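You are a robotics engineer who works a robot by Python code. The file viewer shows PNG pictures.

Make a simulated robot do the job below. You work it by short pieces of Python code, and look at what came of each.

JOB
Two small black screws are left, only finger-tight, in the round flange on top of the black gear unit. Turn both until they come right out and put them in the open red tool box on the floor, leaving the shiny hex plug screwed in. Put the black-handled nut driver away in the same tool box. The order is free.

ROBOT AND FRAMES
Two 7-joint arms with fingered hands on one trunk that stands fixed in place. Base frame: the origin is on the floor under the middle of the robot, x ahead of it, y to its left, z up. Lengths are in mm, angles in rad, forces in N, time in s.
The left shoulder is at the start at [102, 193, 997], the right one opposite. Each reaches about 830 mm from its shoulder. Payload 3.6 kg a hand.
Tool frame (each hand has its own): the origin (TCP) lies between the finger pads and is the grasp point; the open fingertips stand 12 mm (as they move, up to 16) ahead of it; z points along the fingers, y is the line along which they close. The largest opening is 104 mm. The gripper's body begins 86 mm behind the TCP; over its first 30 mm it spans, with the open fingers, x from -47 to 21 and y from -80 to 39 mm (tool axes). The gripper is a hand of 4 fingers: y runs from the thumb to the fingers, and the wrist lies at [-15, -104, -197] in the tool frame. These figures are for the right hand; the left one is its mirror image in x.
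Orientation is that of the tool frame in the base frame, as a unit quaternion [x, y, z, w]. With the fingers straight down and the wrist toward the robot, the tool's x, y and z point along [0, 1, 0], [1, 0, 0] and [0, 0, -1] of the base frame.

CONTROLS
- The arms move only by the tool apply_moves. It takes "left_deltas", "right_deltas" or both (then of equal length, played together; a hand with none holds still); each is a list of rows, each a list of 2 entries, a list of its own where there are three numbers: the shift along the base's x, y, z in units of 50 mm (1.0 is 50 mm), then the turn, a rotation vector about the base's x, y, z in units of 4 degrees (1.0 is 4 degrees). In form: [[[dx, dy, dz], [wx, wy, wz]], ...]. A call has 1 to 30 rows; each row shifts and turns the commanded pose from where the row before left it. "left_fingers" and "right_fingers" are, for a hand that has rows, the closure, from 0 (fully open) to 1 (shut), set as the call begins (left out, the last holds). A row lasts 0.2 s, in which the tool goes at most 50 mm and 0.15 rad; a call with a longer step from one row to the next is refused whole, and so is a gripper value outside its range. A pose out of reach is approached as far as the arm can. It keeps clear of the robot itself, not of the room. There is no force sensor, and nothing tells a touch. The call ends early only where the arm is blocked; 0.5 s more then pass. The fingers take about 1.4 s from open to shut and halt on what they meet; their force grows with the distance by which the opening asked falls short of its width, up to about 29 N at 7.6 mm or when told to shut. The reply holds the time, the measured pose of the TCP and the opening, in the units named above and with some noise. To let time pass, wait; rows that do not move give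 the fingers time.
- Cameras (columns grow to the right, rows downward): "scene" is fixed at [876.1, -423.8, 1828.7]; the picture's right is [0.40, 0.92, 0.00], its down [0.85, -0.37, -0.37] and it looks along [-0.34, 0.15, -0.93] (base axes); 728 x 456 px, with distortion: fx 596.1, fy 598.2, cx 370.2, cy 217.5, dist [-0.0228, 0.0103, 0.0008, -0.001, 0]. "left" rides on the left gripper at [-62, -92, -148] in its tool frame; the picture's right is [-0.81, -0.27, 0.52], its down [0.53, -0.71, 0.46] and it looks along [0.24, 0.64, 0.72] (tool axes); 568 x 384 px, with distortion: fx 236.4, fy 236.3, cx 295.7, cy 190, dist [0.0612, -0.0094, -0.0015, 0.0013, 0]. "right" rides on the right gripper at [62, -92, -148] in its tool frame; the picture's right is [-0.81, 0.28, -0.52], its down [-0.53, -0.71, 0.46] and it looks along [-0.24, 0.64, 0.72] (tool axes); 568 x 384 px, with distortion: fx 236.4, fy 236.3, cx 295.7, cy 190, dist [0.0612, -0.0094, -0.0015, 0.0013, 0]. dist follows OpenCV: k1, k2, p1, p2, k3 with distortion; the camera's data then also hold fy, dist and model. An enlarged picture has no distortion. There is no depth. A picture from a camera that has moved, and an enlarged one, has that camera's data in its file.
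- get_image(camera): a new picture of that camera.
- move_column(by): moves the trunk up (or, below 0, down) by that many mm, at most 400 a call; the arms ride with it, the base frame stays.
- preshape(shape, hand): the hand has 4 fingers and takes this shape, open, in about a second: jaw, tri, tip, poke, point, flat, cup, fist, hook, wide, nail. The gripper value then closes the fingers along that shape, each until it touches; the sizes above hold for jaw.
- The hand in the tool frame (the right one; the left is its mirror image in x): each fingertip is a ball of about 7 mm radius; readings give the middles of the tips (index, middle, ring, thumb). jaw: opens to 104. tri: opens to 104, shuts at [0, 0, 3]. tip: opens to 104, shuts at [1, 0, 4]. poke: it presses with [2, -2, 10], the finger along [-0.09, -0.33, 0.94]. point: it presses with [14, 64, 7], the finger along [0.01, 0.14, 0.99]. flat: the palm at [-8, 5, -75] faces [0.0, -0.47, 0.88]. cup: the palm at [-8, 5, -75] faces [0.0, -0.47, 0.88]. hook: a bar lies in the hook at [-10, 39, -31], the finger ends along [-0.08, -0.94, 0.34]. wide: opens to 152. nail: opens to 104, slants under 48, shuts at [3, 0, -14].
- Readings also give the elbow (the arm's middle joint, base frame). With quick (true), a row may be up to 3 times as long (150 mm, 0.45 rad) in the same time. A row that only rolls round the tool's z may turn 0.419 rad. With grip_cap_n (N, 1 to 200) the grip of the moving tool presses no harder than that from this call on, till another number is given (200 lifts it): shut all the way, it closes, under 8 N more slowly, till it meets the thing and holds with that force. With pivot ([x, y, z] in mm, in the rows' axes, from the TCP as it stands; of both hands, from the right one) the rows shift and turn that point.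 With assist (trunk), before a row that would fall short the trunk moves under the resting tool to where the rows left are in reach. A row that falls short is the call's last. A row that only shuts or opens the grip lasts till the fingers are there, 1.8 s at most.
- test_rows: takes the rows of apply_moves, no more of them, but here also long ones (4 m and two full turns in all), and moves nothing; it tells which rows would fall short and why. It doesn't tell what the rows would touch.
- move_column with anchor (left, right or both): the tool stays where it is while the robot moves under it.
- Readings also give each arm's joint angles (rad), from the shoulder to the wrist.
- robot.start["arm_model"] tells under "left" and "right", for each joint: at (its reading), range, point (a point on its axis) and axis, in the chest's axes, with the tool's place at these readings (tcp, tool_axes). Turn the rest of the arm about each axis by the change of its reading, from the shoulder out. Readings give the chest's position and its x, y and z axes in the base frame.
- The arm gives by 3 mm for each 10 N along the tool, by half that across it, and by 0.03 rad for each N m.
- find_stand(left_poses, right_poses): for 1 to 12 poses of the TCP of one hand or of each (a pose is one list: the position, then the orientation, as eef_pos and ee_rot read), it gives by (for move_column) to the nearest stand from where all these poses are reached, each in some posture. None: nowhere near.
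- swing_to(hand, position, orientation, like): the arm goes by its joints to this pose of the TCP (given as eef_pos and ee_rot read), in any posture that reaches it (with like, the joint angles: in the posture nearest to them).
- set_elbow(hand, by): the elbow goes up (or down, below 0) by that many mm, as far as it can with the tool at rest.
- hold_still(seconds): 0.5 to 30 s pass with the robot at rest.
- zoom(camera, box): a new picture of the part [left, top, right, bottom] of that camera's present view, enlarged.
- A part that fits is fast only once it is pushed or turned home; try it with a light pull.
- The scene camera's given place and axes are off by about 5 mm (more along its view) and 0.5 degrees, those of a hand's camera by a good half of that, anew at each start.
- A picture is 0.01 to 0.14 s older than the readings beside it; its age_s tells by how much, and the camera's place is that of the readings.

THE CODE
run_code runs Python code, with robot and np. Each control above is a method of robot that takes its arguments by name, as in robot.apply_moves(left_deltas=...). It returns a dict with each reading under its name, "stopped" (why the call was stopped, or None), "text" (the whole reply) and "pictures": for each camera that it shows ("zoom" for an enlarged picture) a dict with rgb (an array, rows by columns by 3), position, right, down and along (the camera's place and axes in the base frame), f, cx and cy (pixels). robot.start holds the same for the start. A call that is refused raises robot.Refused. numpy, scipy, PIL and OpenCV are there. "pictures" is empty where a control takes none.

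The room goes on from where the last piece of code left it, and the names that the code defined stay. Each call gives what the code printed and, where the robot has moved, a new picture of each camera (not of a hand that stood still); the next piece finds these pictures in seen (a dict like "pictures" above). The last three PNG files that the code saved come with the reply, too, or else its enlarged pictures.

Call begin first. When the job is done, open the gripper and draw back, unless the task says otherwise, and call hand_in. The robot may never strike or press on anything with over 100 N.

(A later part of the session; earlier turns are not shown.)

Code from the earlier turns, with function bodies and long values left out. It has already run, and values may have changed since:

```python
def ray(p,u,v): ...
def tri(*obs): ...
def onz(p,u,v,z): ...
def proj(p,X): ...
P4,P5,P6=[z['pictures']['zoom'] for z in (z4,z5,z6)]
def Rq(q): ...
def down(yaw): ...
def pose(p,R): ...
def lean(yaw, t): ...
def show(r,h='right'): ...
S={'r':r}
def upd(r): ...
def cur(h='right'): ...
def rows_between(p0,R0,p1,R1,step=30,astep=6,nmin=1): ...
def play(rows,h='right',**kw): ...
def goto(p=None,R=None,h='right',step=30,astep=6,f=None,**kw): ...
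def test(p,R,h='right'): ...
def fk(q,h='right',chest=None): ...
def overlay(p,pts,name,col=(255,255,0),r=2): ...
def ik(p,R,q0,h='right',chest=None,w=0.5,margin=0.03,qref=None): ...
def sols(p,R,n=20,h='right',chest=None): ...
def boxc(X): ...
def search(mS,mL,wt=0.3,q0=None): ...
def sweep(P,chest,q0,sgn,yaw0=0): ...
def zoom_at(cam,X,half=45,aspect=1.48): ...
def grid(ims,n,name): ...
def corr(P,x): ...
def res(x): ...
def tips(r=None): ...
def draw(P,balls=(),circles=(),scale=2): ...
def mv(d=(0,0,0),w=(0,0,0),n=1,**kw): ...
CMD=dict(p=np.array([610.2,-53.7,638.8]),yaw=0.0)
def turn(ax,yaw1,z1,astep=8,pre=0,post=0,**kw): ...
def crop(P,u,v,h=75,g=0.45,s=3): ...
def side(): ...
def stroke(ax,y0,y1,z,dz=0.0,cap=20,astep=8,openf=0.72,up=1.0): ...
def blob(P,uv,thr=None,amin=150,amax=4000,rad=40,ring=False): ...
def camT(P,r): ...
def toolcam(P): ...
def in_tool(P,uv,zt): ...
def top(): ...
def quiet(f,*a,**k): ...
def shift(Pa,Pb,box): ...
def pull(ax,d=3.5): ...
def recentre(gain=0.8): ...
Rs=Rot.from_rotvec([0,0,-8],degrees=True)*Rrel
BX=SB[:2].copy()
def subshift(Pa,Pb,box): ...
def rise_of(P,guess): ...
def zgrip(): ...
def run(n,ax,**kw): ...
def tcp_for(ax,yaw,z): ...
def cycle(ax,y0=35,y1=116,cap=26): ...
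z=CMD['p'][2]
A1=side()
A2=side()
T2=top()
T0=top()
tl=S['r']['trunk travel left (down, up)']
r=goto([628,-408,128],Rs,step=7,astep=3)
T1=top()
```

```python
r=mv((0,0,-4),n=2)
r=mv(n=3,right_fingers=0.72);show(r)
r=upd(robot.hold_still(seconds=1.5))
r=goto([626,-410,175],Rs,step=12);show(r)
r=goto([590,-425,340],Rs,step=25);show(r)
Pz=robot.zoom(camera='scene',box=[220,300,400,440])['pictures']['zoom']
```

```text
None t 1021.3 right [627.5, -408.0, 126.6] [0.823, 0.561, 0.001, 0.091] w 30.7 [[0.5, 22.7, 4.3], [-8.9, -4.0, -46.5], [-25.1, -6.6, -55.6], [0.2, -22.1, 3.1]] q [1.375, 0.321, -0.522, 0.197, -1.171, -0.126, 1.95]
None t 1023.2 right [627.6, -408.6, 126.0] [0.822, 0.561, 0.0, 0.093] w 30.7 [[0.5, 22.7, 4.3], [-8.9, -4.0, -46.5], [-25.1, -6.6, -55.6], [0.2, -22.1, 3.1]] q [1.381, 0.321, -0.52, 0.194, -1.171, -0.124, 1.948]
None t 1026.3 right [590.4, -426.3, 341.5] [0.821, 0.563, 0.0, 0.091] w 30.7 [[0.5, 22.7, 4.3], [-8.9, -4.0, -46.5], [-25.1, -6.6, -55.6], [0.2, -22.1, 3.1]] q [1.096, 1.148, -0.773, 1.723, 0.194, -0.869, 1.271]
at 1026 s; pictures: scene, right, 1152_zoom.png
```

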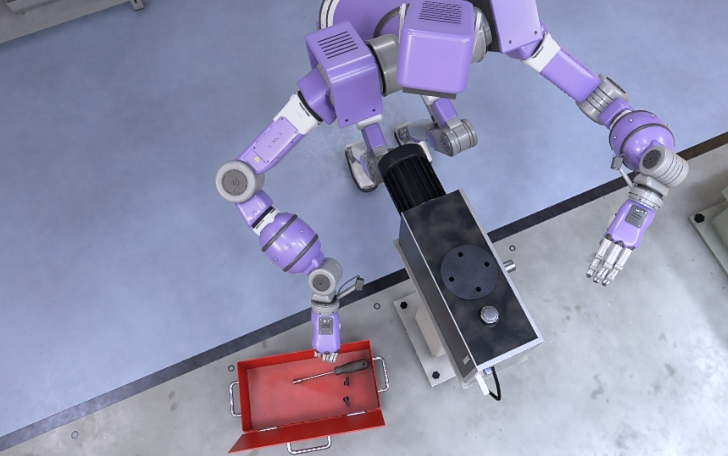

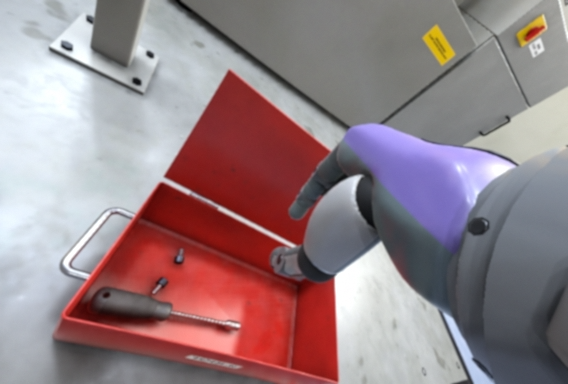

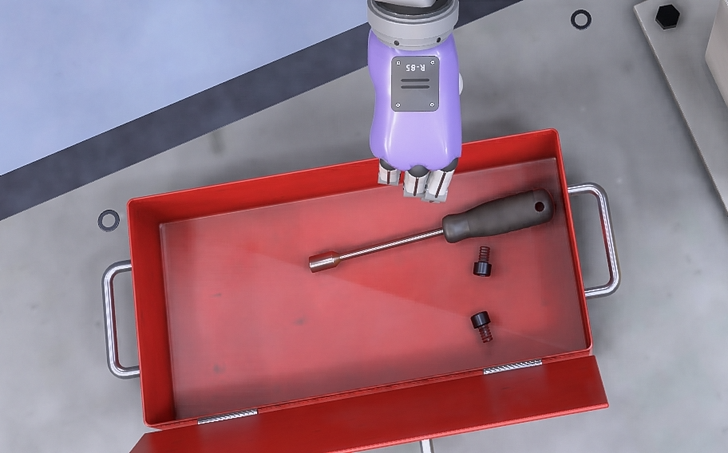

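```python
r=goto([540,-420,620],down(0),step=30,f=0.0);show(r)
r=upd(robot.preshape(shape='jaw',hand='right'))
r=upd(robot.move_column(by=225));show(r);show(r,'left')
r=goto([540,240,890],down(0),'left',step=20,astep=5);show(r,'left')
r=goto([500,-380,880],down(0),step=20);show(r)
r=upd(robot.hold_still(seconds=2))
Pe=robot.zoom(camera='scene',box=[440,240,520,330])['pictures']['zoom']
Pf=robot.zoom(camera='scene',box=[210,320,410,456])['pictures']['zoom']
grid([P4['rgb'],Pe['rgb'],P5['rgb'],Pf['rgb']],2,'o.png')
```

```text
None t 1028.8 right [541.6, -417.9, 619.5] [0.706, 0.708, 0.003, -0.001] w 96.9 [[-0.7, 57.7, 2.5], [-8.9, -4.0, -46.5], [-25.1, -6.6, -55.6], [0.6, -58.7, 1.5]] q [1.34, 1.81, -0.531, 2.025, 1.504, -0.864, 0.428]
None t 1033.4 right [539.9, -419.8, 844.1] [0.708, 0.707, 0.004, -0.002] w 102.9 [[5.9, 57.4, 3.3], [-10.9, 59.0, 4.4], [-28.0, 59.5, 0.6], [0.6, -58.7, 1.5]] q [1.197, 1.292, -0.185, 1.822, 1.223, -1.356, 0.302]
None t 1033.4 left [696.9, 161.2, 866.9] [0.926, 0.292, 0.072, 0.23] w 103.7 [[-5.9, 58.3, 3.4], [11.4, 59.1, 4.2], [28.0, 60.5, -0.4], [-0.3, -58.8, 2.5]] q [1.632, 0.506, -0.304, 1.269, 1.421, -1.271, -0.723]
None t 1036.5 left [540.6, 241.3, 889.0] [0.708, 0.706, 0.001, -0.001] w 103.7 [[-5.9, 58.3, 3.4], [11.4, 59.1, 4.2], [28.0, 60.5, -0.4], [-0.3, -58.8, 2.5]] q [1.63, 0.862, -0.454, 2.093, 0.956, -1.854, 0.705]
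None t 1037.8 right [500.6, -378.7, 879.2] [0.708, 0.706, 0.0, 0.002] w 102.9 [[5.9, 57.4, 3.3], [-10.9, 59.0, 4.4], [-28.0, 59.5, 0.6], [0.6, -58.7, 1.5]] q [1.131, 1.405, -0.094, 2.042, 1.292, -1.405, 0.487]
at 1040 s; pictures: scene, right, left, o.png
```

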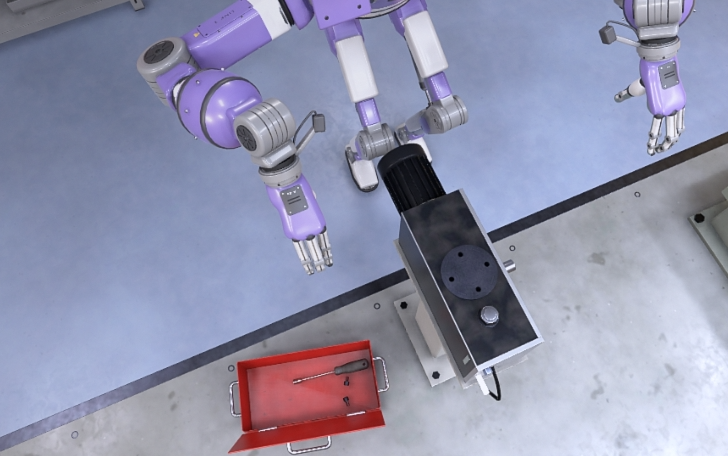

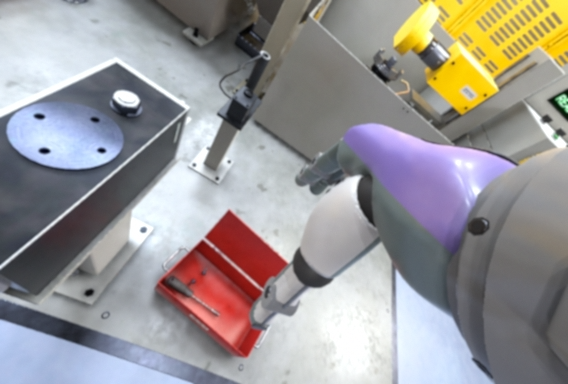

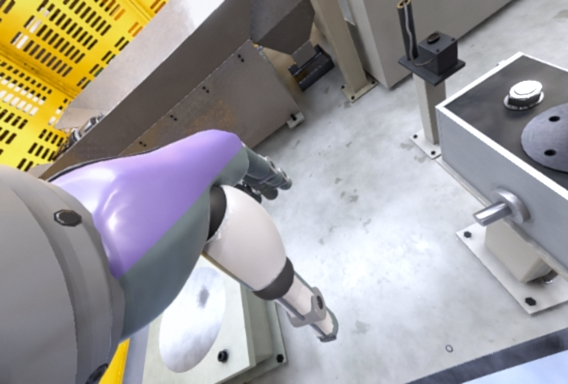

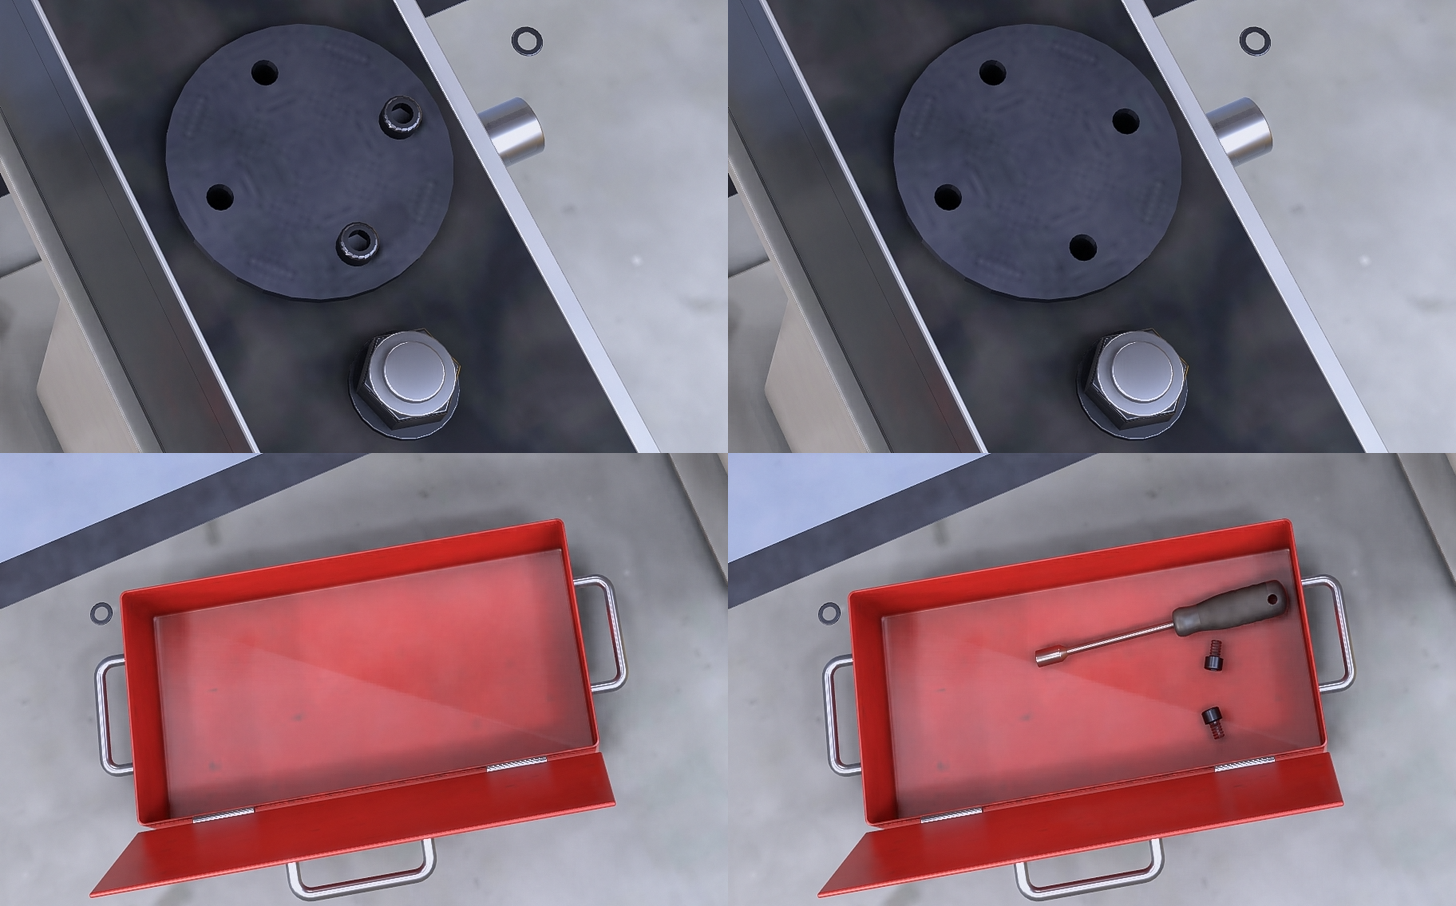

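Request:
hand_in()

```text
Handed in.
```

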